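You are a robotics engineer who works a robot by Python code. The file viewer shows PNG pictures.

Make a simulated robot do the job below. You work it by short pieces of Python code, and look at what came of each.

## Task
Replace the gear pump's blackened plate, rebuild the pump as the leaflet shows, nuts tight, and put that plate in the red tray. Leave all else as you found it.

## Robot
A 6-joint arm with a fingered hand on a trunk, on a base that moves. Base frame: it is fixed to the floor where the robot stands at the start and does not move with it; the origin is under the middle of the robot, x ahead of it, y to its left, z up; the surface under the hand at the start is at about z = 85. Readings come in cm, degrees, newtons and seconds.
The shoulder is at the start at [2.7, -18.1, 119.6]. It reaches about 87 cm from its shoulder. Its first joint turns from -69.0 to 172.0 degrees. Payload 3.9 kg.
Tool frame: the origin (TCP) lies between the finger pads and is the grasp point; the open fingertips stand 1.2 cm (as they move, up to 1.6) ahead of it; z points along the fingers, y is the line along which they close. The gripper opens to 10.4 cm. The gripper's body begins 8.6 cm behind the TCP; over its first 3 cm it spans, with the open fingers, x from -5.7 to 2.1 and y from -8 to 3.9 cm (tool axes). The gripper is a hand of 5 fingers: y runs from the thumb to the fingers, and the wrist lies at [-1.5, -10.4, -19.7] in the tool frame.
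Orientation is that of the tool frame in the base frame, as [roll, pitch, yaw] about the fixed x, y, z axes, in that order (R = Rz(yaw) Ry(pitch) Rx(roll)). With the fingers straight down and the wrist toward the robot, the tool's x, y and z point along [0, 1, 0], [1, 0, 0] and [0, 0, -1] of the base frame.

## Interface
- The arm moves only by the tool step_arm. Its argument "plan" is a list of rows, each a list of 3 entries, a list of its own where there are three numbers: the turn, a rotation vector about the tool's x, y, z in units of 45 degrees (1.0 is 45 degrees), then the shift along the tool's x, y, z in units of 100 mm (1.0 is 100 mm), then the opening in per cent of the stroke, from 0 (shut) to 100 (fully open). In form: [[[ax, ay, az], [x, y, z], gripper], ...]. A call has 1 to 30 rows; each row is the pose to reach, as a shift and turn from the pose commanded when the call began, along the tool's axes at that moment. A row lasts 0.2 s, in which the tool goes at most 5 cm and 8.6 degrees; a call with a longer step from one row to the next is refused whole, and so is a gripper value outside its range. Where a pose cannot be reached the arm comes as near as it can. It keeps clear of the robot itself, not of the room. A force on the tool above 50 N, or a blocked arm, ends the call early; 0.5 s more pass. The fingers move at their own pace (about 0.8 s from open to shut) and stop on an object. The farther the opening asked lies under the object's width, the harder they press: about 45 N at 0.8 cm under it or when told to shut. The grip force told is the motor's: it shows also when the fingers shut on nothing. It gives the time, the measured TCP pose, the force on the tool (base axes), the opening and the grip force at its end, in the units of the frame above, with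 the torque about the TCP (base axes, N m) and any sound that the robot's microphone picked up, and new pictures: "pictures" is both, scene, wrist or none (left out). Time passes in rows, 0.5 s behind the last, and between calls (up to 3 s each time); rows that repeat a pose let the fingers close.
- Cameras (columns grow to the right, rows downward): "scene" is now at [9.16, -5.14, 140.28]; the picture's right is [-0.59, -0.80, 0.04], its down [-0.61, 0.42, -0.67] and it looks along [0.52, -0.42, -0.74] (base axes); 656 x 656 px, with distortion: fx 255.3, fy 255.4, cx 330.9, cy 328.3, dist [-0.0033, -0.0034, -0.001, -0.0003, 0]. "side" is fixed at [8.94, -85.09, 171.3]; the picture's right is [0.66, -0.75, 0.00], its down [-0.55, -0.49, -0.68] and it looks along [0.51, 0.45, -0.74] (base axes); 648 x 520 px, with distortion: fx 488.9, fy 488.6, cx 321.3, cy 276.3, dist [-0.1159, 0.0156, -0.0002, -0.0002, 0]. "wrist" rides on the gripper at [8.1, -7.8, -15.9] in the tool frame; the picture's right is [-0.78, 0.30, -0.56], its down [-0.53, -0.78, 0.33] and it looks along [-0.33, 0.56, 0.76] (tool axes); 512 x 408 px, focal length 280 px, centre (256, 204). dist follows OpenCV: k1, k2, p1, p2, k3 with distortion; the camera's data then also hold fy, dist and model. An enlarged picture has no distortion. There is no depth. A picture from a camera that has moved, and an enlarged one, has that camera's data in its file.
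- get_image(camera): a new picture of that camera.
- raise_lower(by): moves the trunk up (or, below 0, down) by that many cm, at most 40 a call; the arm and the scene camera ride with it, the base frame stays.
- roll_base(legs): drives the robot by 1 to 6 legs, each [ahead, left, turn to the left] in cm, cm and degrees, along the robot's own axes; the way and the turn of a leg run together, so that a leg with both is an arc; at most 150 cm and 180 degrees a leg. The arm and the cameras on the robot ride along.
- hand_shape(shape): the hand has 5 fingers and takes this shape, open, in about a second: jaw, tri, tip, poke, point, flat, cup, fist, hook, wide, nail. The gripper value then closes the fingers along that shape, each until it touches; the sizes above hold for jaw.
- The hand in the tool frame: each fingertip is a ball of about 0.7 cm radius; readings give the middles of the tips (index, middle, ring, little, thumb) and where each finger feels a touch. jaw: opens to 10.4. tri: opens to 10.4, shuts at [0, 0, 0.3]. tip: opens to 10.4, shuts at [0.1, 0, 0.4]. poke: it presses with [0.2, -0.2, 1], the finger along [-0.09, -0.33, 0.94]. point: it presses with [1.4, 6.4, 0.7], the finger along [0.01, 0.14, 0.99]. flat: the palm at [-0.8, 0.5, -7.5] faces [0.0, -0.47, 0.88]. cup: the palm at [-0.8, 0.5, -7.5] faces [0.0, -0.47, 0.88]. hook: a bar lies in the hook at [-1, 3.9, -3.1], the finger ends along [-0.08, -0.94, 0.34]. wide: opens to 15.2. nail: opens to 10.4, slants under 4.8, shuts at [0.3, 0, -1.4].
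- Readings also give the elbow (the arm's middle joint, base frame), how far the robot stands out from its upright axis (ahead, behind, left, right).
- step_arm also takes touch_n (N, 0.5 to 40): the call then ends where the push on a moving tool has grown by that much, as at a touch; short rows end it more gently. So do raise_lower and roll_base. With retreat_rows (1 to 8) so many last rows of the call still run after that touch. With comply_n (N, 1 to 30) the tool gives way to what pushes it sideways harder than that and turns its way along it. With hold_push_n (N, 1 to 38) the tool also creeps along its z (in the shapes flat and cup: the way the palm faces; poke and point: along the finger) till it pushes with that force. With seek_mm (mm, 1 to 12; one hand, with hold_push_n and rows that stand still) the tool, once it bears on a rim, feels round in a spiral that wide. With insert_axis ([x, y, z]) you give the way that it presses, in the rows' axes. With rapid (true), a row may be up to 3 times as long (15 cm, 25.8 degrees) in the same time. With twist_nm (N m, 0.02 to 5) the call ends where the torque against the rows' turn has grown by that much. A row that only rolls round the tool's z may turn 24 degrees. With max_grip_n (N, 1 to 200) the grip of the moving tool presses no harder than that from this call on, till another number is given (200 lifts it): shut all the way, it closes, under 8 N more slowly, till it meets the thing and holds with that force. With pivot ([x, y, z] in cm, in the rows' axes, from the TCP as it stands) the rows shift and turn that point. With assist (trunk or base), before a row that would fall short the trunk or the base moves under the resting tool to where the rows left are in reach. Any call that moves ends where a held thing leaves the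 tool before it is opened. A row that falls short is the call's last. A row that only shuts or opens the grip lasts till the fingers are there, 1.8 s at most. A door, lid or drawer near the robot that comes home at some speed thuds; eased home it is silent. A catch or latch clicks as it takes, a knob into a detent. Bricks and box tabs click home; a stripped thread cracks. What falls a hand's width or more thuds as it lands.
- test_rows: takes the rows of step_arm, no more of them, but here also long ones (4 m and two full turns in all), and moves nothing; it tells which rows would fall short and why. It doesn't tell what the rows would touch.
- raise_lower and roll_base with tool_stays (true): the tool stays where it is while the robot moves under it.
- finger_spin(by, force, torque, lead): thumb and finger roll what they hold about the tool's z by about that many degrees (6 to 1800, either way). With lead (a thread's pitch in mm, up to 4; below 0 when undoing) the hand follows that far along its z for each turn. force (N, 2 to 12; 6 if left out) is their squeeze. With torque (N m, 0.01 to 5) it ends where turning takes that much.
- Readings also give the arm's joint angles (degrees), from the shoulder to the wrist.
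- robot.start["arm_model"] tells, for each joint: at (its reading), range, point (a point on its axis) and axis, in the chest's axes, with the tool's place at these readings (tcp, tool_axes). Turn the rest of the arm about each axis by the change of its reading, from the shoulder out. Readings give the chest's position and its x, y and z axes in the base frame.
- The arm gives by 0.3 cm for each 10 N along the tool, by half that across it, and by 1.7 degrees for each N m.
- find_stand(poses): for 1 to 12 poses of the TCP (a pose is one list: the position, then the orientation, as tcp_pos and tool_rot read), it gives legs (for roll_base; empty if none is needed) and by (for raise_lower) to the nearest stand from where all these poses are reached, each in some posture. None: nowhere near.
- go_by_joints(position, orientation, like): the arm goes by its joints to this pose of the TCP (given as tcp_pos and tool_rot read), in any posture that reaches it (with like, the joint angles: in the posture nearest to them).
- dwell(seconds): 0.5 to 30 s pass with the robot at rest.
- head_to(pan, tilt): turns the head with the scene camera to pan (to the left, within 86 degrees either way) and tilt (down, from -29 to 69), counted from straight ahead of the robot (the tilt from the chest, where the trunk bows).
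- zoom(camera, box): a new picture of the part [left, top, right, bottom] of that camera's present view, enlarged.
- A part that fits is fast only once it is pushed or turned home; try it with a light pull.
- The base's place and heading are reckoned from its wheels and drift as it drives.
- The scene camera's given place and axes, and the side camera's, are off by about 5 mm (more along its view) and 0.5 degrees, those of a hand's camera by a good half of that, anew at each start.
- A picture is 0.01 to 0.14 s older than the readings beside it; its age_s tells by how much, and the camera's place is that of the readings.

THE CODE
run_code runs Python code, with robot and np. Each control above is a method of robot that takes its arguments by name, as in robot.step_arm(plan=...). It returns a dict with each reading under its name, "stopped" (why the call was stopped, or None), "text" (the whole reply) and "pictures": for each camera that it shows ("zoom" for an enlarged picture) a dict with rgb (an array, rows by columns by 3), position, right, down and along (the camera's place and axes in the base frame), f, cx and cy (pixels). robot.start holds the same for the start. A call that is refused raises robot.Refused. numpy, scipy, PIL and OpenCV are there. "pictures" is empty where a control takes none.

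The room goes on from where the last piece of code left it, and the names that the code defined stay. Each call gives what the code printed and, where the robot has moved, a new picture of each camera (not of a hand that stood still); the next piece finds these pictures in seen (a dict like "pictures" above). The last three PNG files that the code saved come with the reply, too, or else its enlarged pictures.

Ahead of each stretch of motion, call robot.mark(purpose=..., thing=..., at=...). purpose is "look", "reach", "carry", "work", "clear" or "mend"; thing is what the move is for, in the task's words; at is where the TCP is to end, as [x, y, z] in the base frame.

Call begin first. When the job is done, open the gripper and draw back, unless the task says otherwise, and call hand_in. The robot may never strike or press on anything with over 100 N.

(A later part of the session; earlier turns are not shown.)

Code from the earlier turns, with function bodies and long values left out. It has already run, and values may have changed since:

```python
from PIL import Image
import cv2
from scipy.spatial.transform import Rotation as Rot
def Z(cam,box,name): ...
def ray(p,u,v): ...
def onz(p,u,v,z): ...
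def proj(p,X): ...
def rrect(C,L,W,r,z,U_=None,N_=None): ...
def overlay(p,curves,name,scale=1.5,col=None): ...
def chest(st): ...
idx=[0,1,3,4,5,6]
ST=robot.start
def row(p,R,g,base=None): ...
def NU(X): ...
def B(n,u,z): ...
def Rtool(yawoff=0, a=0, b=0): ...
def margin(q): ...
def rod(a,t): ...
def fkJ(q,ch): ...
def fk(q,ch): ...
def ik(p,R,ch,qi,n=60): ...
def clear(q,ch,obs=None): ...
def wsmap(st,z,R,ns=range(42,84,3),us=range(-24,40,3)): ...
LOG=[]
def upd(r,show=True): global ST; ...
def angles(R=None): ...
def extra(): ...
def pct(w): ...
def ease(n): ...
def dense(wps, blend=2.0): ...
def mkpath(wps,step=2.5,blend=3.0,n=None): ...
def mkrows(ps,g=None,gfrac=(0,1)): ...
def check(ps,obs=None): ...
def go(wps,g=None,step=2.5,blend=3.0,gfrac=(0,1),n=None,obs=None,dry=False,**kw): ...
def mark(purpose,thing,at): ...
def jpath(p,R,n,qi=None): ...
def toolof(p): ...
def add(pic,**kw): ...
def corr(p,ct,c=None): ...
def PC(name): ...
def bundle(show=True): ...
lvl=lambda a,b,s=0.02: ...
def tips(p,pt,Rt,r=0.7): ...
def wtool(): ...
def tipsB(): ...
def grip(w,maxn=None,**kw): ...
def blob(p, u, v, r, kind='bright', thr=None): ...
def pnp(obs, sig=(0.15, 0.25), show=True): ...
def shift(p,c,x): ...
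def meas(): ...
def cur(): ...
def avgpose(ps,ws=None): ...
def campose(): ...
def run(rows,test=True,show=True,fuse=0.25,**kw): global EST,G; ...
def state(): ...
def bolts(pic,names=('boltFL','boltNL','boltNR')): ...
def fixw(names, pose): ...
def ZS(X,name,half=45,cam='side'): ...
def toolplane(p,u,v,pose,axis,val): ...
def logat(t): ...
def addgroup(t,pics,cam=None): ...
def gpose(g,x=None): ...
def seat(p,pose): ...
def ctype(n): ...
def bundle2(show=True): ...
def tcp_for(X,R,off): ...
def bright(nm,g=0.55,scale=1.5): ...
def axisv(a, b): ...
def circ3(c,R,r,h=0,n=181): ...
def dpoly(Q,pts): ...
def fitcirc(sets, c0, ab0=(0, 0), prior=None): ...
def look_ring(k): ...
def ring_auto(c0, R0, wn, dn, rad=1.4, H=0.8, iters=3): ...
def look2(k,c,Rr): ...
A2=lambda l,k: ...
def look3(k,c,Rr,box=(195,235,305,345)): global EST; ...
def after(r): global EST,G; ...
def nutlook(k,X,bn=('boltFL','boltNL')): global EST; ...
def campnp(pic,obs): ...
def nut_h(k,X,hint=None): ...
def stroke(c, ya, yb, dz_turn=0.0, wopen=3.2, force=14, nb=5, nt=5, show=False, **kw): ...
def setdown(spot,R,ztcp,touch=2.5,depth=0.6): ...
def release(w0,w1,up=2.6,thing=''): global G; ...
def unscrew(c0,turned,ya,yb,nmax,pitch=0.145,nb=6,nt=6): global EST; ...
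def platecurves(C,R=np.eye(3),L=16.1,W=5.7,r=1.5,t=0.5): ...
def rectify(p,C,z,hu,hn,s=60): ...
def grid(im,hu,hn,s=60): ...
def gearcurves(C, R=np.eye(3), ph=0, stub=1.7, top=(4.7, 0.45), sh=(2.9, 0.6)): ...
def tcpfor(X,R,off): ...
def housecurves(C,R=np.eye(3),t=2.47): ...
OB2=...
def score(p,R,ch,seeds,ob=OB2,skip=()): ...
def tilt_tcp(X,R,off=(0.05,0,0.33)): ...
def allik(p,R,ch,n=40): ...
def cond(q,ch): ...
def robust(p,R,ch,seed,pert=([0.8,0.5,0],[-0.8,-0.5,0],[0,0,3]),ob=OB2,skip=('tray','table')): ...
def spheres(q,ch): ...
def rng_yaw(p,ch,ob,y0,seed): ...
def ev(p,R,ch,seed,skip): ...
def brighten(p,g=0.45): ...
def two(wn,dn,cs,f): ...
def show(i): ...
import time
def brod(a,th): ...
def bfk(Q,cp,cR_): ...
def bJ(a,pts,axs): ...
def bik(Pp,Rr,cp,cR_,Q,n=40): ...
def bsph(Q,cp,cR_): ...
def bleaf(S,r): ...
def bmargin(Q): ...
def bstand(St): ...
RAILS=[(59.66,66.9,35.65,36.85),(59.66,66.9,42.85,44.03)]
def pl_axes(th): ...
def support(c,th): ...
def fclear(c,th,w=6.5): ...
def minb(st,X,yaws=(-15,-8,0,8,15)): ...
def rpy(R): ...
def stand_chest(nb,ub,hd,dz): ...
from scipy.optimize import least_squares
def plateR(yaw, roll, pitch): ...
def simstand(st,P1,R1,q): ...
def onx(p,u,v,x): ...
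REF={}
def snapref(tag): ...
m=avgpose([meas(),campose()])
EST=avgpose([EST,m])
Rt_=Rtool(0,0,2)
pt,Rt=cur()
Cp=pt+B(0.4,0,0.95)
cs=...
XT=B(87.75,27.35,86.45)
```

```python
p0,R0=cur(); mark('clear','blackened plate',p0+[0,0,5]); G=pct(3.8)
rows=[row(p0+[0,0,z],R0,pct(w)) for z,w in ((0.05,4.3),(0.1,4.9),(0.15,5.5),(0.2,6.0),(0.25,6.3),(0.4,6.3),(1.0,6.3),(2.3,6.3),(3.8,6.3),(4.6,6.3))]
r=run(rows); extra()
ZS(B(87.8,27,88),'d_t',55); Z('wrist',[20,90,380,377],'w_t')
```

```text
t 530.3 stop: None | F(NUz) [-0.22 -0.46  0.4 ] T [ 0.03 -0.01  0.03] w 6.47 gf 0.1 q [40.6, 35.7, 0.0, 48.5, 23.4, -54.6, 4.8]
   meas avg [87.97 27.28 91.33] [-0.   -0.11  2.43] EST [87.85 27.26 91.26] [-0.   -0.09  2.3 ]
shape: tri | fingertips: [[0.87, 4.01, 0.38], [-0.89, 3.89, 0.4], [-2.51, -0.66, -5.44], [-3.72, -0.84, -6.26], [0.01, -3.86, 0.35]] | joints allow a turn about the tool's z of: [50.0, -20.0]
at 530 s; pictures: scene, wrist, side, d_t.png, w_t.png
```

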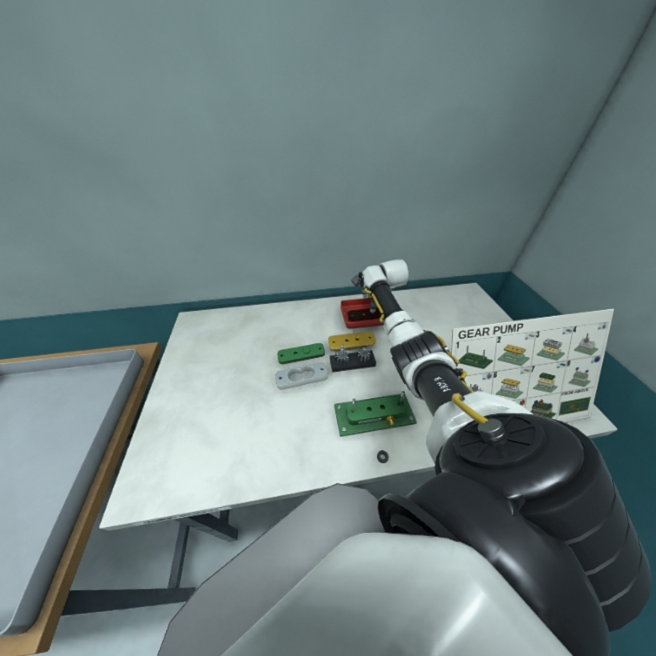

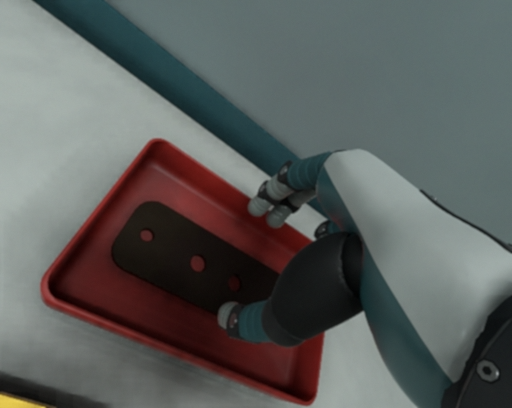

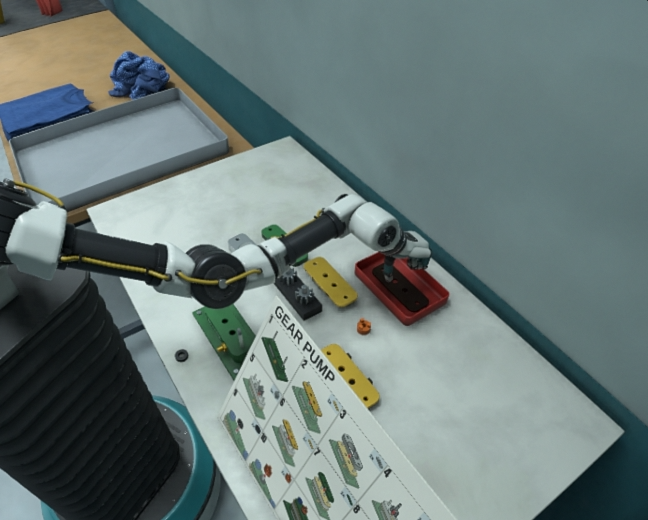

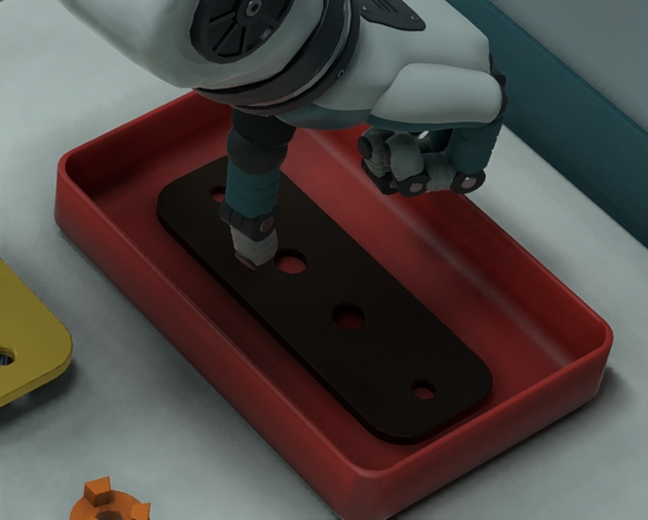

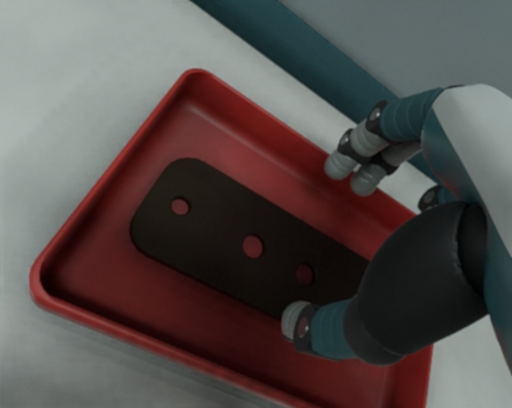

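```python
def bleaf2(S,r):
    a=np.array([37.4,85.2]); d=np.array([52.6,111.6])-a; x=S[...,[0,2]]-a
    t=np.clip(x@d/(d@d),0,1); dd=np.linalg.norm(x-t[...,None]*d,axis=-1)
    v=np.hypot(dd,np.maximum(33.5-S[...,1],0))-r; return v.min(1),v.argmin(1)
def evalposes(st,poses,seed=(30,25,0,60,-10,-70,40.)):
    m=len(poses); cp,cR_=bstand([st]*m); Pp=np.array([p for p,R in poses]); Rr=np.array([R for p,R in poses])
    Q,e=bik(Pp,Rr,cp,cR_,np.tile(seed,(m,1)),50); S,r_,cd=bsph(Q,cp,cR_); lf,wh=bleaf2(S,r_)
    return Q,e,lf,wh,cd,bmargin(Q)
for st in [(0,0,0,10),(0,-4,0,10),(0,-10,0,10),(3,-10,0,10),(0,-4,-8,10),(0,0,0,15),(0,0,0,3)]:
    print(st)
    for th,c in ((-10,(63.3,40.1)),(-20,(63.3,40.1)),(-20,(65.5,40.1)),(-28,(65.6,40.1)),(-35,(65.7,40.1))):
        As=(0,6,10,14,20,26)
        Q,e,lf,wh,cd,mg=evalposes(st,[(B(*c,86.3),Rtool(th,a,0)) for a in As])
        print('  ',th,c,' '.join(f'a{a}:{l:.1f}/{w}'+('!' if ee>0.05 else '') for a,l,w,ee in zip(As,lf,wh,e)),np.round(Q[2][idx]))
```

```text
(0, 0, 0, 10)
   -10 (63.3, 40.1) a0:-2.9/14 a6:-1.7/14 a10:-1.0/17 a14:-0.7/17 a20:-0.1/17 a26:1.1/17 [ 21.  32.  70.  11. -60.  15.]
   -20 (63.3, 40.1) a0:-1.9/14 a6:-0.7/17 a10:-0.3/17 a14:0.2/17 a20:1.4/17 a26:3.0/17 [ 24.  30.  67.   3. -63.  26.]
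   -20 (65.5, 40.1) a0:-1.3/13 a6:0.6/13 a10:1.6/17 a14:2.1/17 a20:3.2/17 a26:4.7/17 [ 30.  28.  59.   1. -60.  24.]
   -28 (65.6, 40.1) a0:0.1/13 a6:1.7/12 a10:2.5/17 a14:3.2/17 a20:4.7/17 a26:6.4/17 [ 32.  26.  55.  -5. -62.  32.]
   -35 (65.7, 40.1) a0:1.2/12 a6:2.6/17 a10:3.4/17 a14:4.3/17 a20:6.0/17 a26:7.6/11 [ 35.  25.  51. -10. -64.  39.]
(0, -4, 0, 10)
   -10 (63.3, 40.1) a0:-3.1/14 a6:-1.3/14 a10:-1.0/17 a14:-0.7/17 a20:-0.1/17 a26:1.1/17 [ 22.  36.  65.  16. -56.  12.]
   -20 (63.3, 40.1) a0:-1.6/14 a6:-0.7/17 a10:-0.3/17 a14:0.2/17 a20:1.4/17 a26:3.0/17 [ 24.  34.  63.   7. -59.  23.]
   -20 (65.5, 40.1) a0:-0.7/13 a6:1.1/13 a10:1.6/17 a14:2.1/17 a20:3.2/17 a26:4.7/17 [ 31.  32.  54.   5. -56.  20.]
   -28 (65.6, 40.1) a0:0.6/13 a6:1.9/17 a10:2.5/17 a14:3.2/17 a20:4.7/17 a26:6.4/17 [ 34.  30.  50.  -1. -58.  29.]
   -35 (65.7, 40.1) a0:1.6/17 a6:2.6/17 a10:3.4/17 a14:4.3/17 a20:6.0/17 a26:7.9/17 [ 37.  28.  46.  -7. -59.  36.]
(0, -10, 0, 10)
   -10 (63.3, 40.1) a0:-2.5/14 a6:-1.2/17 a10:-1.0/17 a14:-0.7/17 a20:-0.1/17 a26:1.1/17 [ 26.  40.  54.  24. -51.   4.]
   -20 (63.3, 40.1) a0:-1.3/17 a6:-0.7/17 a10:-0.3/17 a14:0.2/17 a20:1.4/17 a26:3.0/17 [ 28.  38.  53.  14. -53.  16.]
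   -20 (65.5, 40.1) a0:0.4/13 a6:1.2/17 a10:1.6/17 a14:2.1/17 a20:3.2/17 a26:4.7/17 [ 37.  36.  41.  11. -49.  12.]
   -28 (65.6, 40.1) a0:1.0/17 a6:1.9/17 a10:2.5/17 a14:3.2/17 a20:4.7/17 a26:6.4/17 [ 40.  34.  36.   3. -50.  22.]
   -35 (65.7, 40.1) a0:1.6/17 a6:2.6/17 a10:3.4/17 a14:4.3/17 a20:6.0/17 a26:7.3/17! [ 43.  32.  31.  -4. -50.  31.]
(3, -10, 0, 10)
   -10 (63.3, 40.1) a0:-3.0/14 a6:-1.2/17 a10:-1.0/17 a14:-0.7/17 a20:-0.1/17 a26:1.1/17 [ 15.  44.  66.  26. -52.  11.]
   -20 (63.3, 40.1) a0:-1.4/14 a6:-0.7/17 a10:-0.3/17 a14:0.2/17 a20:1.4/17 a26:3.0/17 [ 18.  42.  65.  17. -56.  22.]
   -20 (65.5, 40.1) a0:-0.3/13 a6:1.2/17 a10:1.6/17 a14:2.1/17 a20:3.2/17 a26:4.7/17 [ 25.  39.  56.  15. -54.  18.]
   -28 (65.6, 40.1) a0:1.0/13 a6:1.9/17 a10:2.5/17 a14:3.2/17 a20:4.7/17 a26:6.4/17 [ 28.  37.  53.   8. -56.  27.]
   -35 (65.7, 40.1) a0:1.6/17 a6:2.6/17 a10:3.4/17 a14:4.3/17 a20:6.0/17 a26:7.9/17 [ 30.  35.  50.   2. -58.  34.]
(0, -4, -8, 10)
   -10 (63.3, 40.1) a0:-2.6/14 a6:-1.2/17 a10:-1.0/17 a14:-0.7/17 a20:-0.1/17 a26:1.1/17 [ 35.  25.  55.   8. -55.   3.]
   -20 (63.3, 40.1) a0:-1.3/17 a6:-0.7/17 a10:-0.3/17 a14:0.2/17 a20:1.4/17 a26:3.0/17 [ 36.  23.  52.  -1. -56.  16.]
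   -20 (65.5, 40.1) a0:0.1/13 a6:1.2/17 a10:1.6/17 a14:2.1/17 a20:3.2/17 a26:4.7/17 [ 43.  21.  41.  -3. -51.  15.]
   -28 (65.6, 40.1) a0:1.0/17 a6:1.9/17 a10:2.5/17 a14:3.2/17 a20:4.7/17 a26:6.4/17 [ 46.  20.  35. -10. -52.  25.]
   -35 (65.7, 40.1) a0:1.6/17 a6:2.6/17 a10:3.4/17 a14:4.3/17 a20:5.8/17! a26:6.4/17! [ 49.  19.  29. -17. -52.  35.]
(0, 0, 0, 15)
   -10 (63.3, 40.1) a0:-2.9/14 a6:-1.3/14 a10:-1.0/17 a14:-0.7/17 a20:-0.1/17 a26:1.1/17 [ 24.  28.  56.   8. -50.  14.]
   -20 (63.3, 40.1) a0:-1.6/14 a6:-0.7/17 a10:-0.3/17 a14:0.2/17 a20:1.4/17 a26:3.0/17 [ 26.  26.  53.  -1. -52.  26.]
   -20 (65.5, 40.1) a0:-0.7/13 a6:1.0/13 a10:1.6/17 a14:2.1/17 a20:3.2/17 a26:4.7/17 [ 33.  25.  42.  -3. -48.  24.]
   -28 (65.6, 40.1) a0:0.5/13 a6:1.9/17 a10:2.5/17 a14:3.2/17 a20:4.7/17 a26:6.4/17 [ 36.  23.  37. -10. -49.  35.]
   -35 (65.7, 40.1) a0:1.6/17 a6:2.6/17 a10:3.4/17 a14:4.3/17 a20:5.9/17! a26:8.6/12! [ 39.  22.  31. -16. -50.  43.]
(0, 0, 0, 3)
   -10 (63.3, 40.1) a0:-3.1/14 a6:-2.1/14 a10:-1.0/17 a14:-0.7/17 a20:-0.1/17 a26:1.1/17 [ 22.  39.  83.  16. -71.  18.]
   -20 (63.3, 40.1) a0:-2.3/14 a6:-0.7/17 a10:-0.3/17 a14:0.2/17 a20:1.4/17 a26:3.0/17 [ 24.  35.  81.   8. -75.  26.]
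   -20 (65.5, 40.1) a0:-1.7/13 a6:-0.3/12 a10:0.8/11 a14:1.9/11 a20:3.2/17 a26:4.7/8 [ 30.  33.  74.   6. -73.  23.]
   -28 (65.6, 40.1) a0:-0.8/12 a6:0.8/11 a10:1.9/11 a14:3.0/10 a20:4.2/8 a26:5.3/8 [ 32.  31.  70.  -0. -75.  30.]
   -35 (65.7, 40.1) a0:0.3/12 a6:1.8/11 a10:2.9/10 a14:3.8/8 a20:4.8/8 a26:5.9/8 [ 35.  29.  67.  -5. -77.  36.]
at 530 s; pictures: none, as the robot has not moved
```

```python
q=np.array(ST['joint angles']); pt,Rt,pts,axs=fkJ(q,chest(ST)); print(NU(pt),NU(cur()[0]))
pt_,Rt_c=cur(); W=pt_+Rt_c@np.array([-1.5,-10.45,-19.7]); a6=axs[5]
def ring3(c,a,r,n=40):
    a=a/np.linalg.norm(a); e1=np.cross(a,[0.1,0.2,0.9]); e1/=np.linalg.norm(e1); e2=np.cross(a,e1); t=np.linspace(0,2*np.pi,n)
    return c+r*(np.outer(np.cos(t),e1)+np.outer(np.sin(t),e2))
ZS(W,'d_w',45); ZS(W,'s_w',40,'scene')
cs=[ring3(W+a6*s,a6,r) for s,r in ((-3,4),(0,4),(3,4),(4,3))]
overlay(brighten(PC('d_w')),cs,'t1.png',1.3); overlay(brighten(PC('s_w')),cs,'t2.png',1.03)
a=np.array(Image.open('t1.png')); b=np.array(Image.open('t2.png')); Image.fromarray(np.hstack([a[:670],b[:670]])).save('b_ov.png')
import os; os.remove('t1.png'); os.remove('t2.png'); os.remove('d_w.png'); os.remove('s_w.png')
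```

```text
[87.77 27.26 91.6 ] [87.85 27.26 91.26]
at 530 s; pictures: b_ov.png
```

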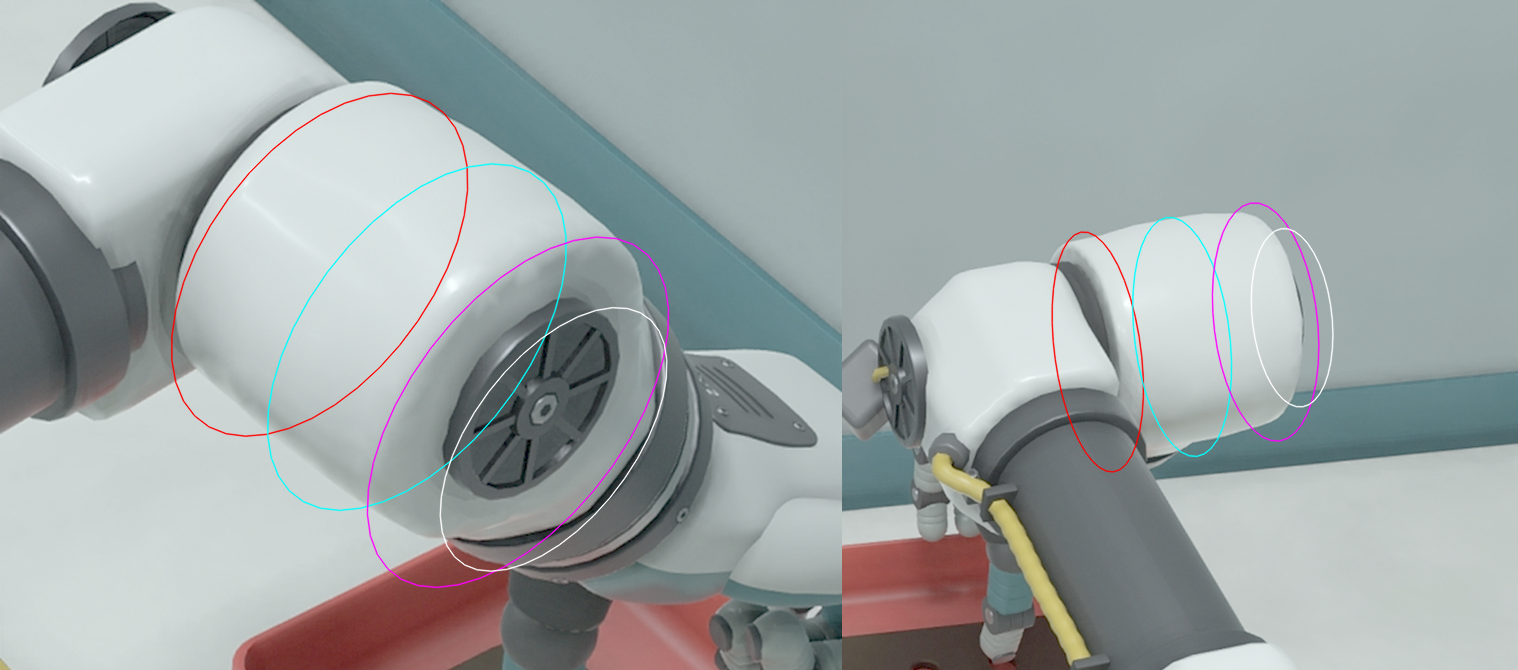

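```python
from scipy.optimize import minimize_scalar, nnls
def supp_pts(c,th,corners=True):
    f,r=pl_axes(th); out=[]
    for a,b,cc,d in RAILS:
        for u in (cc,d):
            ns=np.linspace(a,b,73); x=np.c_[ns,np.full(73,u)]-c
            ins=np.hypot(np.maximum(abs(x@f)-1.35,0),np.maximum(abs(x@r)-6.55,0))<1.5
            if ins.any(): out+= [[ns[ins][0],u],[ns[ins][-1],u]] if corners else [[v,u] for v in np.linspace(ns[ins][0],ns[ins][-1],6)]
    X=np.array(out); A=np.c_[np.ones(len(X)),X-c].T
    w,_=nnls(np.vstack([A*100,np.eye(len(X))]),np.r_[100,0,0,np.zeros(len(X))]); return X,w
def pushsim(path,mu,corners=True,c=(63.28,40.13),th=0.0,rb=0.7):
    c=np.array(c,float); T=np.array(path[0],float)
    for a,b in zip(path[:-1],path[1:]):
        n=int(np.linalg.norm(np.subtract(b,a))/0.1)+1; dv=np.subtract(b,a)/n
        for k in range(n):
            T=T+dv; f,r=pl_axes(th); pen=(T-c)@f+2.85+rb
            if pen<=0: continue
            cp_=T+f*rb-c; X,w=supp_pts(c,th,corners); X=X-c
            def pv(z): return z[:2]+z[2]*np.array([-cp_[1],cp_[0]])   # z[2]>0: N turns toward U = clockwise from above
            def D(z):
                V=z[:2]+z[2]*np.c_[-X[:,1],X[:,0]]; return w@np.sqrt((V**2).sum(1)+1e-8)
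            vt=dv@r*min(1,pen/max(dv@f,1e-6))
            def mk(om,t_): v=pen*f+t_*r-om*np.array([-cp_[1],cp_[0]]); return np.r_[v,om]
            def best(t_): s=minimize_scalar(lambda om:D(mk(om,t_)),bounds=(-0.1,0.1),method='bounded',options={'xatol':1e-6}); return mk(s.x,t_)
            def force(z):
                V=z[:2]+z[2]*np.c_[-X[:,1],X[:,0]]; F=w@(V/np.sqrt((V**2).sum(1)+1e-8)[:,None]); return F@r/(F@f)
            z=best(vt); ra=force(z)
            if abs(ra)>mu:
                lo,hi=(vt-0.5,vt) if ra>0 else (vt,vt+0.5)
                for it in range(14):
                    md=(lo+hi)/2
                    if force(best(md))>np.sign(ra)*mu: hi=md
                    else: lo=md
                z=best(md)
            c=c+z[:2]; th=th-np.degrees(z[2])
    return np.round(c,2),round(th,1),round(support(c,th),2),round(fclear(c,th),2)
t0=time.time()
for path in ([(59.6,37.9),(62.5,37.9)],[(59.6,37.9),(63.2,37.9)],[(59.6,38.6),(62.8,37.8)],[(59.6,39.5),(62.6,37.8)],[(59.6,34.6),(63.5,34.6)],[(59.6,34.6),(64.5,34.6)]):
    print(path,[pushsim(path,mu,co) for mu,co in ((0.3,True),(1.0,True),(1.0,False))])
print(time.time()-t0)
```

```text
[(59.6, 37.9), (62.5, 37.9)] [(array([65.28, 40.86]), np.float64(-17.7), np.float64(1.62), np.float64(0.25)), (array([65.28, 40.87]), np.float64(-17.7), np.float64(1.62), np.float64(0.24)), (array([65.12, 40.98]), np.float64(-20.9), np.float64(1.78), np.float64(-0.04))]
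[(59.6, 37.9), (63.2, 37.9)] [(array([65.89, 40.62]), np.float64(-23.7), np.float64(1.01), np.float64(0.65)), (array([65.73, 41.04]), np.float64(-22.7), np.float64(1.17), np.float64(0.51)), (array([65.52, 41.17]), np.float64(-27.0), np.float64(1.38), np.float64(0.13))]
[(59.6, 38.6), (62.8, 37.8)] [(array([65.68, 40.24]), np.float64(-20.5), np.float64(1.22), np.float64(0.72)), (array([65.68, 40.24]), np.float64(-20.5), np.float64(1.22), np.float64(0.72)), (array([65.47, 40.44]), np.float64(-25.8), np.float64(1.43), np.float64(0.19))]
[(59.6, 39.5), (62.6, 37.8)] [(array([65.67, 39.75]), np.float64(-19.8), np.float64(1.23), np.float64(0.83)), (array([65.72, 39.54]), np.float64(-22.7), np.float64(1.18), np.float64(0.43)), (array([65.6 , 39.73]), np.float64(-27.2), np.float64(1.3), np.float64(0.32))]
[(59.6, 34.6), (63.5, 34.6)] [(array([64.84, 39.92]), np.float64(-26.2), np.float64(1.85), np.float64(0.14)), (array([64.77, 40.79]), np.float64(-22.6), np.float64(2.13), np.float64(-0.44)), (array([64.67, 40.8 ]), np.float64(-23.6), np.float64(2.1), np.float64(-0.58))]
[(59.6, 34.6), (64.5, 34.6)] [(array([65.29, 39.96]), np.float64(-32.5), np.float64(1.51), np.float64(-0.03)), (array([65.13, 40.82]), np.float64(-28.8), np.float64(1.77), np.float64(-0.32)), (array([65.  , 40.82]), np.float64(-30.1), np.float64(1.9), np.float64(-0.49))]
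2.533667802810669
at 530 s; pictures: none, as the robot has not moved
```

```python
for path in ([(59.6,39.6),(62.0,38.3),(62.5,37.75)],[(59.6,39.2),(61.8,38.6),(62.5,37.75)],[(59.6,39.9),(62.5,37.75)],[(59.6,39.3),(62.6,37.75)]):
    print(path,[tuple(map(str,pushsim(path,mu,co))) for mu,co in ((0.3,True),(1.0,True),(1.0,False))])
qn=np.array(ST['joint angles'])
for P1,R1 in ((B(76,22,94.5),Rtool(-5,0,0)),(B(75,27,93),Rtool(-18,10,0)),(B(74,31,92.5),Rtool(-25,16,0)),(B(73,34,92.5),Rtool(-25,22,0))):
    q=qn.copy(); out=[]
    ps=mkpath([(P1,R1)],2.5,3.0); check(ps,OB2)
    for p,R in ps: q,e=ik(p,R,chest(ST),q)
    for t in np.linspace(1,0,6):
        ch=stand_chest(10*t,-1.6*t,12*t,10); q,e=ik(P1,R1,ch,q,60); c=clear(q,ch,OB2); out.append((e,margin(q),cond(q,ch),c['leaf'][0],c['stud'][0],c['gear'][0],c['col'][0]))
    print(NU(P1),angles(R1),np.round(np.min(out,0),1),round(np.max(out,0)[0],2),np.round(q[idx]))
def thumbpose(n,u,z,psi,a,w,b=0):
    R=Rtool(psi,a,b); return (B(n,u,z)-R@np.array([0,-(w/2+0.8),0.3]),R)
st=(0,0,0,10)
for psi,a,w in ((-25,20,9),(-25,24,9),(-28,20,10),(-30,16,10)):
    poses=[thumbpose(59.35,39.4,88.2,psi,a,w),thumbpose(59.35,39.4,86.5,psi,a,w),thumbpose(61,38.6,86.5,psi,(a+14)/2,w-0.5),thumbpose(62.5,37.8,86.5,psi,14,w-1)]
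    Q,e,lf,wh,cd,mg=evalposes(st,poses); print(psi,a,w,np.round(lf,1),wh,np.round(e,2),np.round(cd,1),NU(poses[1][0]),np.round(Q[1][idx]))
```

```text
[(59.6, 39.6), (62.0, 38.3), (62.5, 37.75)] [('[65.58 39.76]', '-18.1', '1.32', '0.95'), ('[65.61 39.56]', '-20.6', '1.29', '0.59'), ('[65.47 39.78]', '-24.6', '1.43', '0.55')]
[(59.6, 39.2), (61.8, 38.6), (62.5, 37.75)] [('[65.51 40.06]', '-16.7', '1.39', '0.9'), ('[65.52 39.96]', '-18.0', '1.38', '0.9'), ('[65.37 40.17]', '-21.3', '1.53', '0.48')]
[(59.6, 39.9), (62.5, 37.75)] [('[65.59 39.72]', '-18.2', '1.31', '0.91'), ('[65.7  39.28]', '-24.5', '1.2', '0.05'), ('[65.61 39.46]', '-27.6', '1.29', '0.04')]
[(59.6, 39.3), (62.6, 37.75)] [('[65.64 39.78]', '-20.2', '1.26', '0.83'), ('[65.67 39.64]', '-22.0', '1.23', '0.57'), ('[65.53 39.83]', '-26.7', '1.37', '0.46')]
check: margin 39.6 max dq 8.0 {'leaf': (2.3, 'fore'), 'stud': (7.1, 'fore'), 'gear': (7.3, 'palm'), 'table': (10.0, 'palm'), 'tray': (6.7, 'palm'), 'col': (12.3, 'upper')} q end [ 12.  41.   0.  95.  21. -75.  35.]
[76.  22.  94.5] [-5. -0. -0.] [ 0.  37.2  5.1  2.9  7.   7.3 10. ] 0.0 [ 55.  14.  40.   2. -59.  11.]
check: margin 32.9 max dq 8.5 {'leaf': (2.8, 'fore'), 'stud': (5.9, 'fore'), 'gear': (6.2, 'palm'), 'table': (10.0, 'palm'), 'tray': (6.7, 'palm'), 'col': (11.4, 'upper')} q end [ 13.  37.   0.  90.   5. -82.  40.]
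[75. 27. 93.] [-18.  10.  -0.] [ 0.  28.7  3.9  3.6  5.8  6.2  9.6] 0.0 [ 57.  13.  31. -17. -57.  26.]
check: margin 29.6 max dq 6.4 {'leaf': (2.5, 'fore'), 'stud': (5.8, 'fore'), 'gear': (7.2, 'palm'), 'table': (9.9, 'palm'), 'tray': (6.7, 'palm'), 'col': (11.5, 'upper')} q end [ 14.  38.   0.  87.   0. -85.  42.]
[74.  31.  92.5] [-25.  16.  -0.] [ 0.  16.5  2.   3.   5.5  7.2 10. ] 0.0 [ 61.  15.  18. -27. -55.  34.]
check: margin 28.8 max dq 5.8 {'leaf': (1.8, 'fore'), 'stud': (6.2, 'fore'), 'gear': (7.9, 'cam'), 'table': (9.9, 'palm'), 'tray': (6.7, 'palm'), 'col': (12.0, 'upper')} q end [ 12.  40.   0.  85.  -2. -86.  40.]
[73.  34.  92.5] [-25.  22.  -0.] [ 0.  13.1  1.6  2.1  5.6  7.9 10.2] 0.0 [ 62.  16.  15. -32. -55.  34.]
-25 20 9 [1.6 2.4 3.1 3.7] [17 17 17 17] [0. 0. 0. 0.] [7.9 7.6 7.2 6.8] [64.2  41.55 86.78] [ 31.  25.  56. -13. -64.  28.]
-25 24 9 [2.6 3.4 3.5 3.7] [17 17 17 17] [0. 0. 0. 0.] [7.6 7.2 7.  6.8] [64.2  41.53 86.77] [ 33.  24.  53. -18. -64.  27.]
-28 20 10 [2.2 3.1 3.8 4.1] [17 17 17 11] [0. 0. 0. 0.] [7.4 7.  6.6 6.1] [64.52 42.03 86.78] [ 34.  25.  52. -15. -64.  30.]
-30 16 10 [1.6 2.4 3.5 4.2] [17 17 11 11] [0. 0. 0. 0.] [7.6 7.3 6.6 5.9] [64.41 42.23 86.79] [ 32.  26.  54. -11. -64.  32.]
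at 530 s; pictures: none, as the robot has not moved
```

```python
P1=B(73.3,28,93.2); R1=Rtool(-20,12,0)
mark('reach','new plate',B(64.2,41.5,86.8))
r=go([(B(83,27.3,92.8),Rtool(-6,4,1)),(P1,R1)],g=pct(9),step=2.8,obs=OB2,max_grip_n=35)
r=robot.roll_base(legs=[[-10.1,2.1,-12.1]],tool_stays=True); upd(r); print(r['robot x, y, heading'],r['chest position'])
m=avgpose([meas(),campose()]); print(NU(m[0]),angles(m[1])); EST=avgpose([EST,m])
snapref('B')
```

```text
check: margin 30.0 max dq 9.4 {'leaf': (2.4, 'fore'), 'stud': (6.4, 'fore'), 'gear': (6.4, 'palm'), 'table': (10.1, 'palm'), 'tray': (6.8, 'palm'), 'col': (11.7, 'upper')} q end [ 11.  39.   0.  94.   5. -85.  43.]
t 533.0 stop: None | F(NUz) [-0.26 -0.97  0.4 ] T [-0.01 -0.01  0.02] w 9.24 gf 0.0 q [10.7, 38.9, 0.0, 94.0, 5.0, -85.4, 42.5]
   meas avg [73.31 27.97 93.19] [-20.    11.86  -0.2 ] EST [73.3  27.99 93.2 ] [-20.    11.97  -0.05]
t 535.9 stop: None | F(NUz) [-0.42 -0.41 -0.4 ] T [0.05 0.02 0.01] w 9.24 gf 0.0 q [51.6, 13.1, 0.0, 40.9, -18.6, -63.9, 26.5]
[-0.66, -0.46, 0.1] [-2.83, -0.82, 129.68]
[73.67 27.57 93.13] [-19.86  12.    -0.15]
at 536 s; pictures: scene, wrist, side, 1070_zoom.png, 1071_zoom.png, 1073_zoom.png
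```

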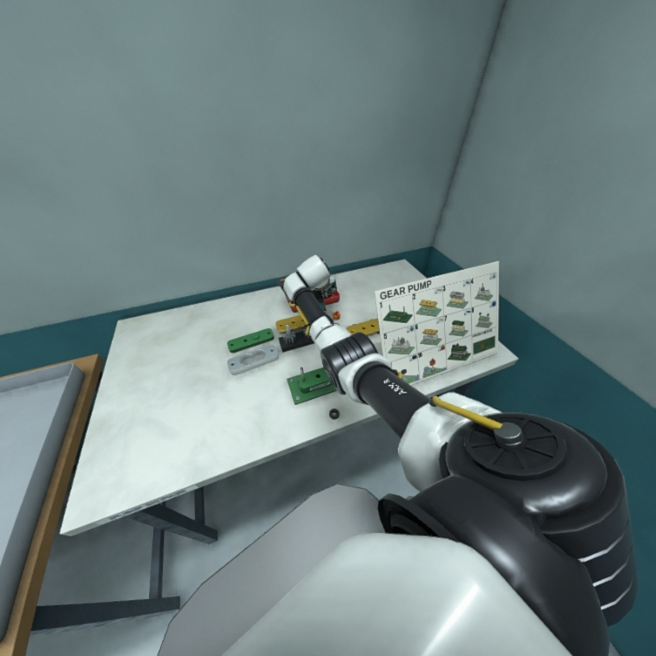

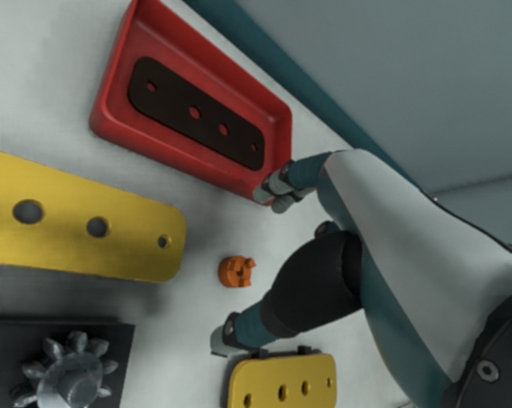

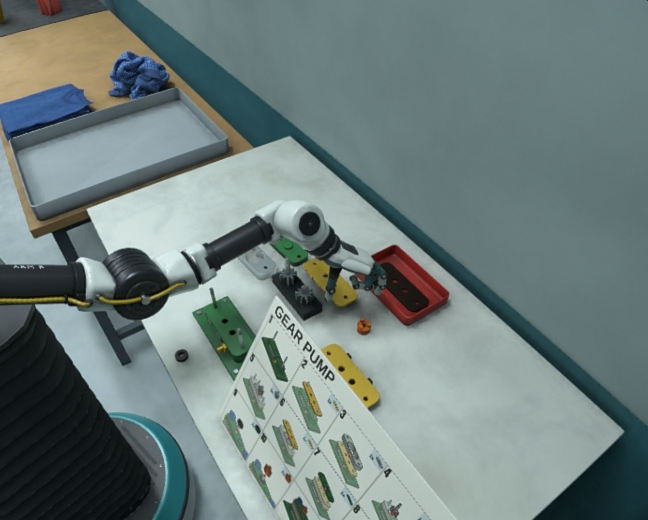

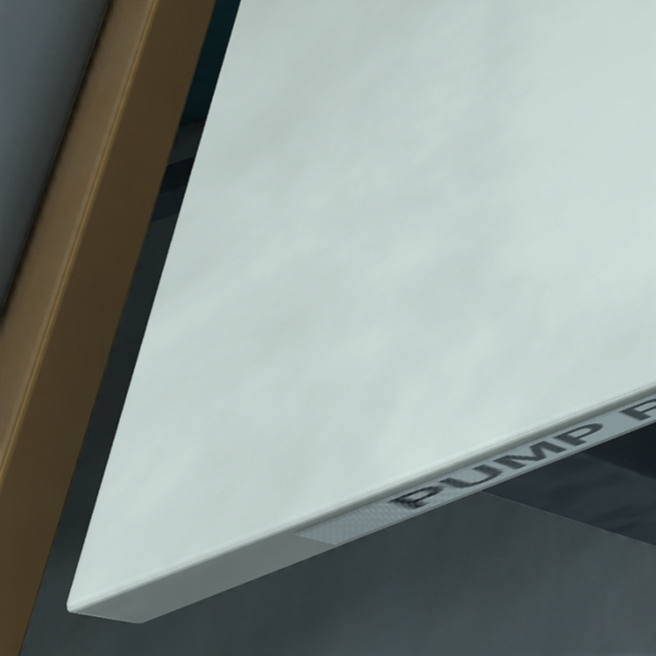

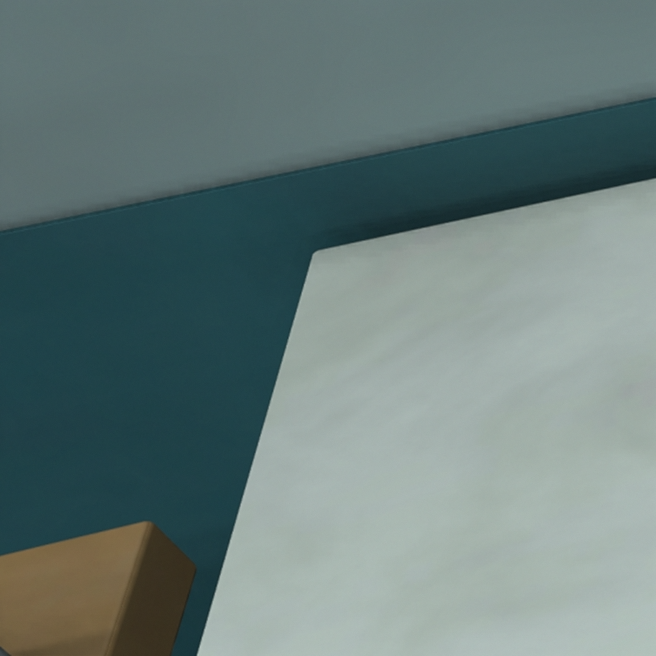

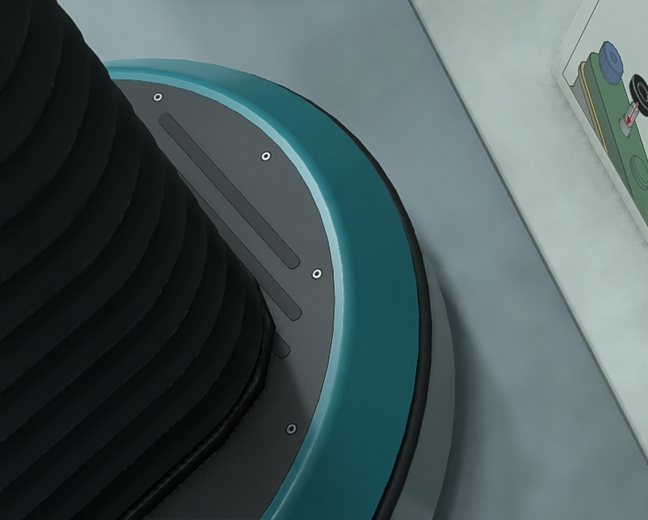

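```python
def gray(p): return cv2.cvtColor(np.ascontiguousarray(p['rgb']),cv2.COLOR_RGB2GRAY)
def matches(pa,pb,mask=None):
    a=gray(pa); b=gray(pb)
    f=lambda g: cv2.normalize(cv2.GaussianBlur(g.astype(np.float32),(0,0),1.2)/(cv2.GaussianBlur(g.astype(np.float32),(0,0),15)+10),None,0,255,cv2.NORM_MINMAX).astype(np.uint8)
    a=f(a); b=f(b)
    c=cv2.goodFeaturesToTrack(a,80,0.05,15,mask=mask)
    d,s,_=cv2.calcOpticalFlowPyrLK(a,b,c,None,winSize=(31,31),maxLevel=3); e,s2,_=cv2.calcOpticalFlowPyrLK(b,a,d,None,winSize=(31,31),maxLevel=3)
    ok=(s[:,0]==1)&(np.linalg.norm(e-c,axis=2)[:,0]<0.3); return c[ok,0],d[ok,0]
obs_=[]
for nm in ('pump','parts','leaf','left','farl'):
    pa=corr(REF['A'][nm],'scene'); ca,cb=matches(REF['A'][nm],REF['B'][nm])
    for (u,v),(u2,v2) in zip(ca,cb):
        if nm=='leaf':
            o=np.array(pa['position']); d=ray(pa,u,v); d=d[1] if isinstance(d,tuple) else d
            nn=B(26.4,0,-15.2); X=o+d*((B(37.4,0,85.2)-o)@nn)/(d@nn)
            if NU(X)[1]<36 or not 87<X[2]<111: continue
        else: X=onz(pa,u,v,{'pump':86.5,'parts':87.3}.get(nm,85.05))
        obs_.append((nm,pa,X,np.array([u2,v2])))
def planar(x): return Rot.from_euler('z',x[2],degrees=True).as_matrix(),np.array([x[0],x[1],0])
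def resf(x):
    R,t=planar(x); out=[]
    if len(x)>3: R=R@Rot.from_euler('xy',x[3:5],degrees=True).as_matrix()
    c0_=np.array([0,0,60.])
    for nm,pa,X,uv in obs_: out.append(proj(pa,R.T@(X-t-c0_)+c0_)[0]-uv)
    return np.ravel(out)
for x0 in ([0,0,0],[0,0,0,0,0]):
    s=least_squares(resf,x0,loss='cauchy',f_scale=0.5); rr=np.linalg.norm(s.fun.reshape(-1,2),axis=1)
    print(np.round(s.x,3),'n',len(rr),'med',np.round(np.median(rr),2),{k:(int(sum((r_<1) for r_,o in zip(rr,obs_) if o[0]==k)),sum(o[0]==k for o in obs_)) for k in ('pump','parts','leaf','left','farl')})
    if len(x0)==3: xtrue=s.x
ca,cb=matches(REF['A']['base'],REF['B']['base']); pa=corr(REF['A']['base'],'side')
for (u,v),(u2,v2) in zip(ca,cb):
    if min(np.hypot(u2-a,v2-b) for a,b in ((157,97),(266,156),(317,273),(291,429)))<8: print(np.round(onz(pa,u,v,30),2),np.round(onz(pa,u2,v2,30)-onz(pa,u,v,30),3))
for k in 'AB': print(REF[k]['st']['robot x, y, heading'],REF[k]['st']['chest position'],REF[k]['st']['chest axes'],np.round(REF[k]['full']['position'],2),np.round(REF[k]['full']['along'],4),np.round(REF[k]['full']['right'],4))
```

```text
[-0.35 -0.52  0.13] n 159 med 0.43 {'pump': (18, 38), 'parts': (24, 28), 'leaf': (55, 57), 'left': (3, 22), 'farl': (2, 14)}
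[-0.34 -0.49  0.11 -0.02 -0.03] n 159 med 0.25 {'pump': (19, 38), 'parts': (24, 28), 'leaf': (55, 57), 'left': (17, 22), 'farl': (3, 14)}
[ 18.23 -13.57  30.  ] [-0.3  -0.47  0.  ]
[21.02 -3.15 30.  ] [-0.31 -0.46  0.  ]
[18.16  7.32 30.  ] [-0.34 -0.46  0.  ]
[ 10.57 -21.29  30.  ] [-0.28 -0.47  0.  ]
[-0.37, -0.15, -0.2] [-2.42, -0.51, 129.75] [[0.9999, 0.0, -0.0122], [0.0, 1.0, 0.0032], [0.0122, -0.0032, 0.9999]] [  6.61  -5.49 150.8 ] [ 0.56 -0.42 -0.71] [-0.6 -0.8  0. ]
[-0.66, -0.46, 0.1] [-2.83, -0.82, 129.68] [[0.9999, 0.0007, -0.0119], [-0.0006, 1.0, 0.0027], [0.0119, -0.0027, 0.9999]] [  6.3   -5.93 150.81] [ 0.56 -0.42 -0.71] [-0.59 -0.8   0.  ]
at 536 s; pictures: none, as the robot has not moved
```

```python
def Rc_(p): return np.stack([p['right'],p['down'],p['along']],1)
for nm in ('full','pump','parts'):
    a,b=REF['A'][nm],REF['B'][nm]
    print(nm,[round(float(x),3) for x in Rot.from_matrix(Rc_(b)@np.linalg.inv(Rc_(a))).as_rotvec(degrees=True)],[round(float(x),3) for x in b['position']-a['position']])
print([float(x) for x in REF['A']['full']['right']])
ya=[np.degrees(r['chest axes'][0][1]) for r in LOG[2:172]]; print('chest yaw before',np.mean(ya),np.std(ya))
for r in LOG[-12:]: print(r['t'],r['robot x, y, heading'],round(float(np.degrees(np.arctan2(r['chest axes'][0][1],r['chest axes'][0][0]))),2),r['chest position'])
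Z('wrist',[0,0,512,408],'w_f'); Z('wrist',[150,200,410,408],'w_g'); ZS(B(72,30,92),'d_h',55)
pw=PC('w_f')
for nm,(u,v),z in (('upper plate R hole',(163,241),87.3),('upper idler hole',(98,227),87.3),('upper drive hole',(28,211),87.3),('new plate L hole',(248,401),86.78),('new 2',(283,393),86.78),('new 3',(305,388),86.78),('new R',(330,383),86.78)): print(nm,NU(onz(pw,u,v,z)))
```

```text
full [-0.026, -0.012, 0.034] [-0.31, -0.44, 0.01]
pump [-0.026, -0.012, 0.034] [-0.31, -0.44, 0.01]
parts [-0.026, -0.012, 0.034] [-0.31, -0.44, 0.01]
[-0.5953, -0.8035, 0.0047]
chest yaw before 0.0002022203982814669 0.004433502566886518
503.8 [-0.37, -0.15, -0.2] 0.0 [-2.79, -0.31, 129.65]
506.8 [-0.37, -0.15, -0.2] 0.0 [-2.8, -0.31, 129.65]
509.1 [-0.37, -0.15, -0.2] 0.0 [-2.57, -0.31, 129.77]
510.9 [-0.37, -0.15, -0.2] 0.0 [-2.74, -0.33, 129.7]
514.2 [-0.37, -0.15, -0.2] 0.0 [-2.74, -0.38, 129.78]
518.6 [-0.37, -0.15, -0.2] 0.0 [-2.42, -0.51, 129.75]
521.1 [9.87, -1.04, 11.9] 11.87 [7.58, -2.63, 129.75]
524.5 [9.84, -1.04, 11.8] 11.85 [7.55, -2.66, 129.75]
527.0 [9.84, -1.04, 11.8] 11.85 [7.54, -2.64, 129.75]
530.3 [9.84, -1.04, 11.8] 11.85 [7.66, -2.56, 129.78]
533.0 [9.84, -1.04, 11.8] 11.85 [7.47, -2.62, 129.85]
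535.9 [-0.66, -0.46, 0.1] 0.04 [-2.83, -0.82, 129.68]
upper plate R hole [74.71 23.7  87.3 ]
upper idler hole [74.67 19.22 87.3 ]
upper drive hole [74.68 15.61 87.3 ]
new plate L hole [63.19 34.05 86.78]
new 2 [63.21 38.64 86.78]
new 3 [63.23 42.16 86.78]
new R [63.18 46.97 86.78]
at 536 s; pictures: w_f.png, w_g.png, d_h.png
```

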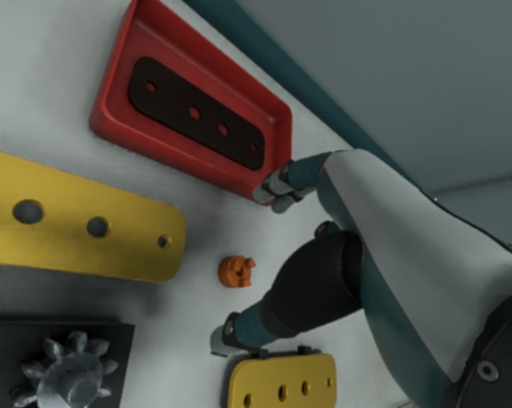

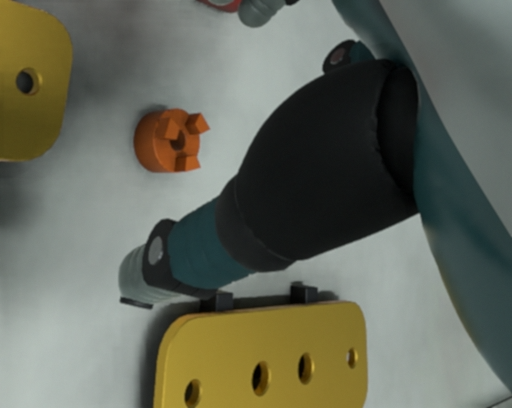

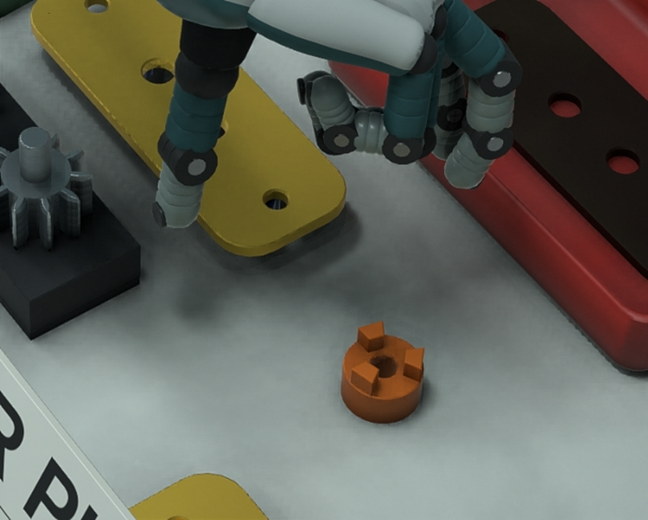

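```python
EST=m
pre=thumbpose(59.45,39.3,88.7,-28,24,9.3)
mid=(B(67.5,38.5,90.6),Rtool(-27,23,0))
mark('reach','new plate',pre[0]-[0,0,2.1])
ps=go([mid,pre],obs=OB2,dry=True,step=2.2); Q,e,lf,wh,cd,mg=evalposes((-0.2,0.35,0,10),ps); print(np.round(lf,1))
r=go([mid,pre],obs=OB2,step=2.2); print(tipsB()[[0,1,4]])
ZS(B(63,38,88),'d_a',50); Z('wrist',[60,130,410,408],'w_a'); Z('scene',[300,250,420,370],'s_a')
```

```text
check: margin 36.1 max dq 2.8 {'leaf': (2.9, 'wrist'), 'stud': (6.1, 'fore'), 'gear': (6.3, 'palm'), 'table': (7.3, 'palm'), 'tray': (8.5, 'palm'), 'col': (9.6, 'upper')} q end [ 34.  24.   0.  55. -19. -69.  28.]
every row is in reach
[12.5 12.  11.3 10.4  9.4  8.3  7.3  6.3  5.3  4.2  3.5  3.1  2.9]
check: margin 36.1 max dq 2.8 {'leaf': (2.9, 'wrist'), 'stud': (6.1, 'fore'), 'gear': (6.3, 'palm'), 'table': (7.3, 'palm'), 'tray': (8.5, 'palm'), 'col': (9.6, 'upper')} q end [ 34.  24.   0.  55. -19. -69.  28.]
t 538.9 stop: None | F(NUz) [-0.18 -0.68  0.  ] T [-0.03  0.02 -0.02] w 9.2 gf 0.2 q [33.1, 24.0, 0.0, 56.9, -18.1, -70.2, 28.0]
   meas avg [64.19 41.77 88.97] [-27.78  23.96  -0.13] EST [64.29 41.76 88.97] [-27.95  23.99  -0.03]
[[69.2  43.63 88.28]
 [68.44 45.11 88.85]
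 [59.5  39.29 88.73]]
at 539 s; pictures: scene, wrist, side, d_a.png, w_a.png, s_a.png
```

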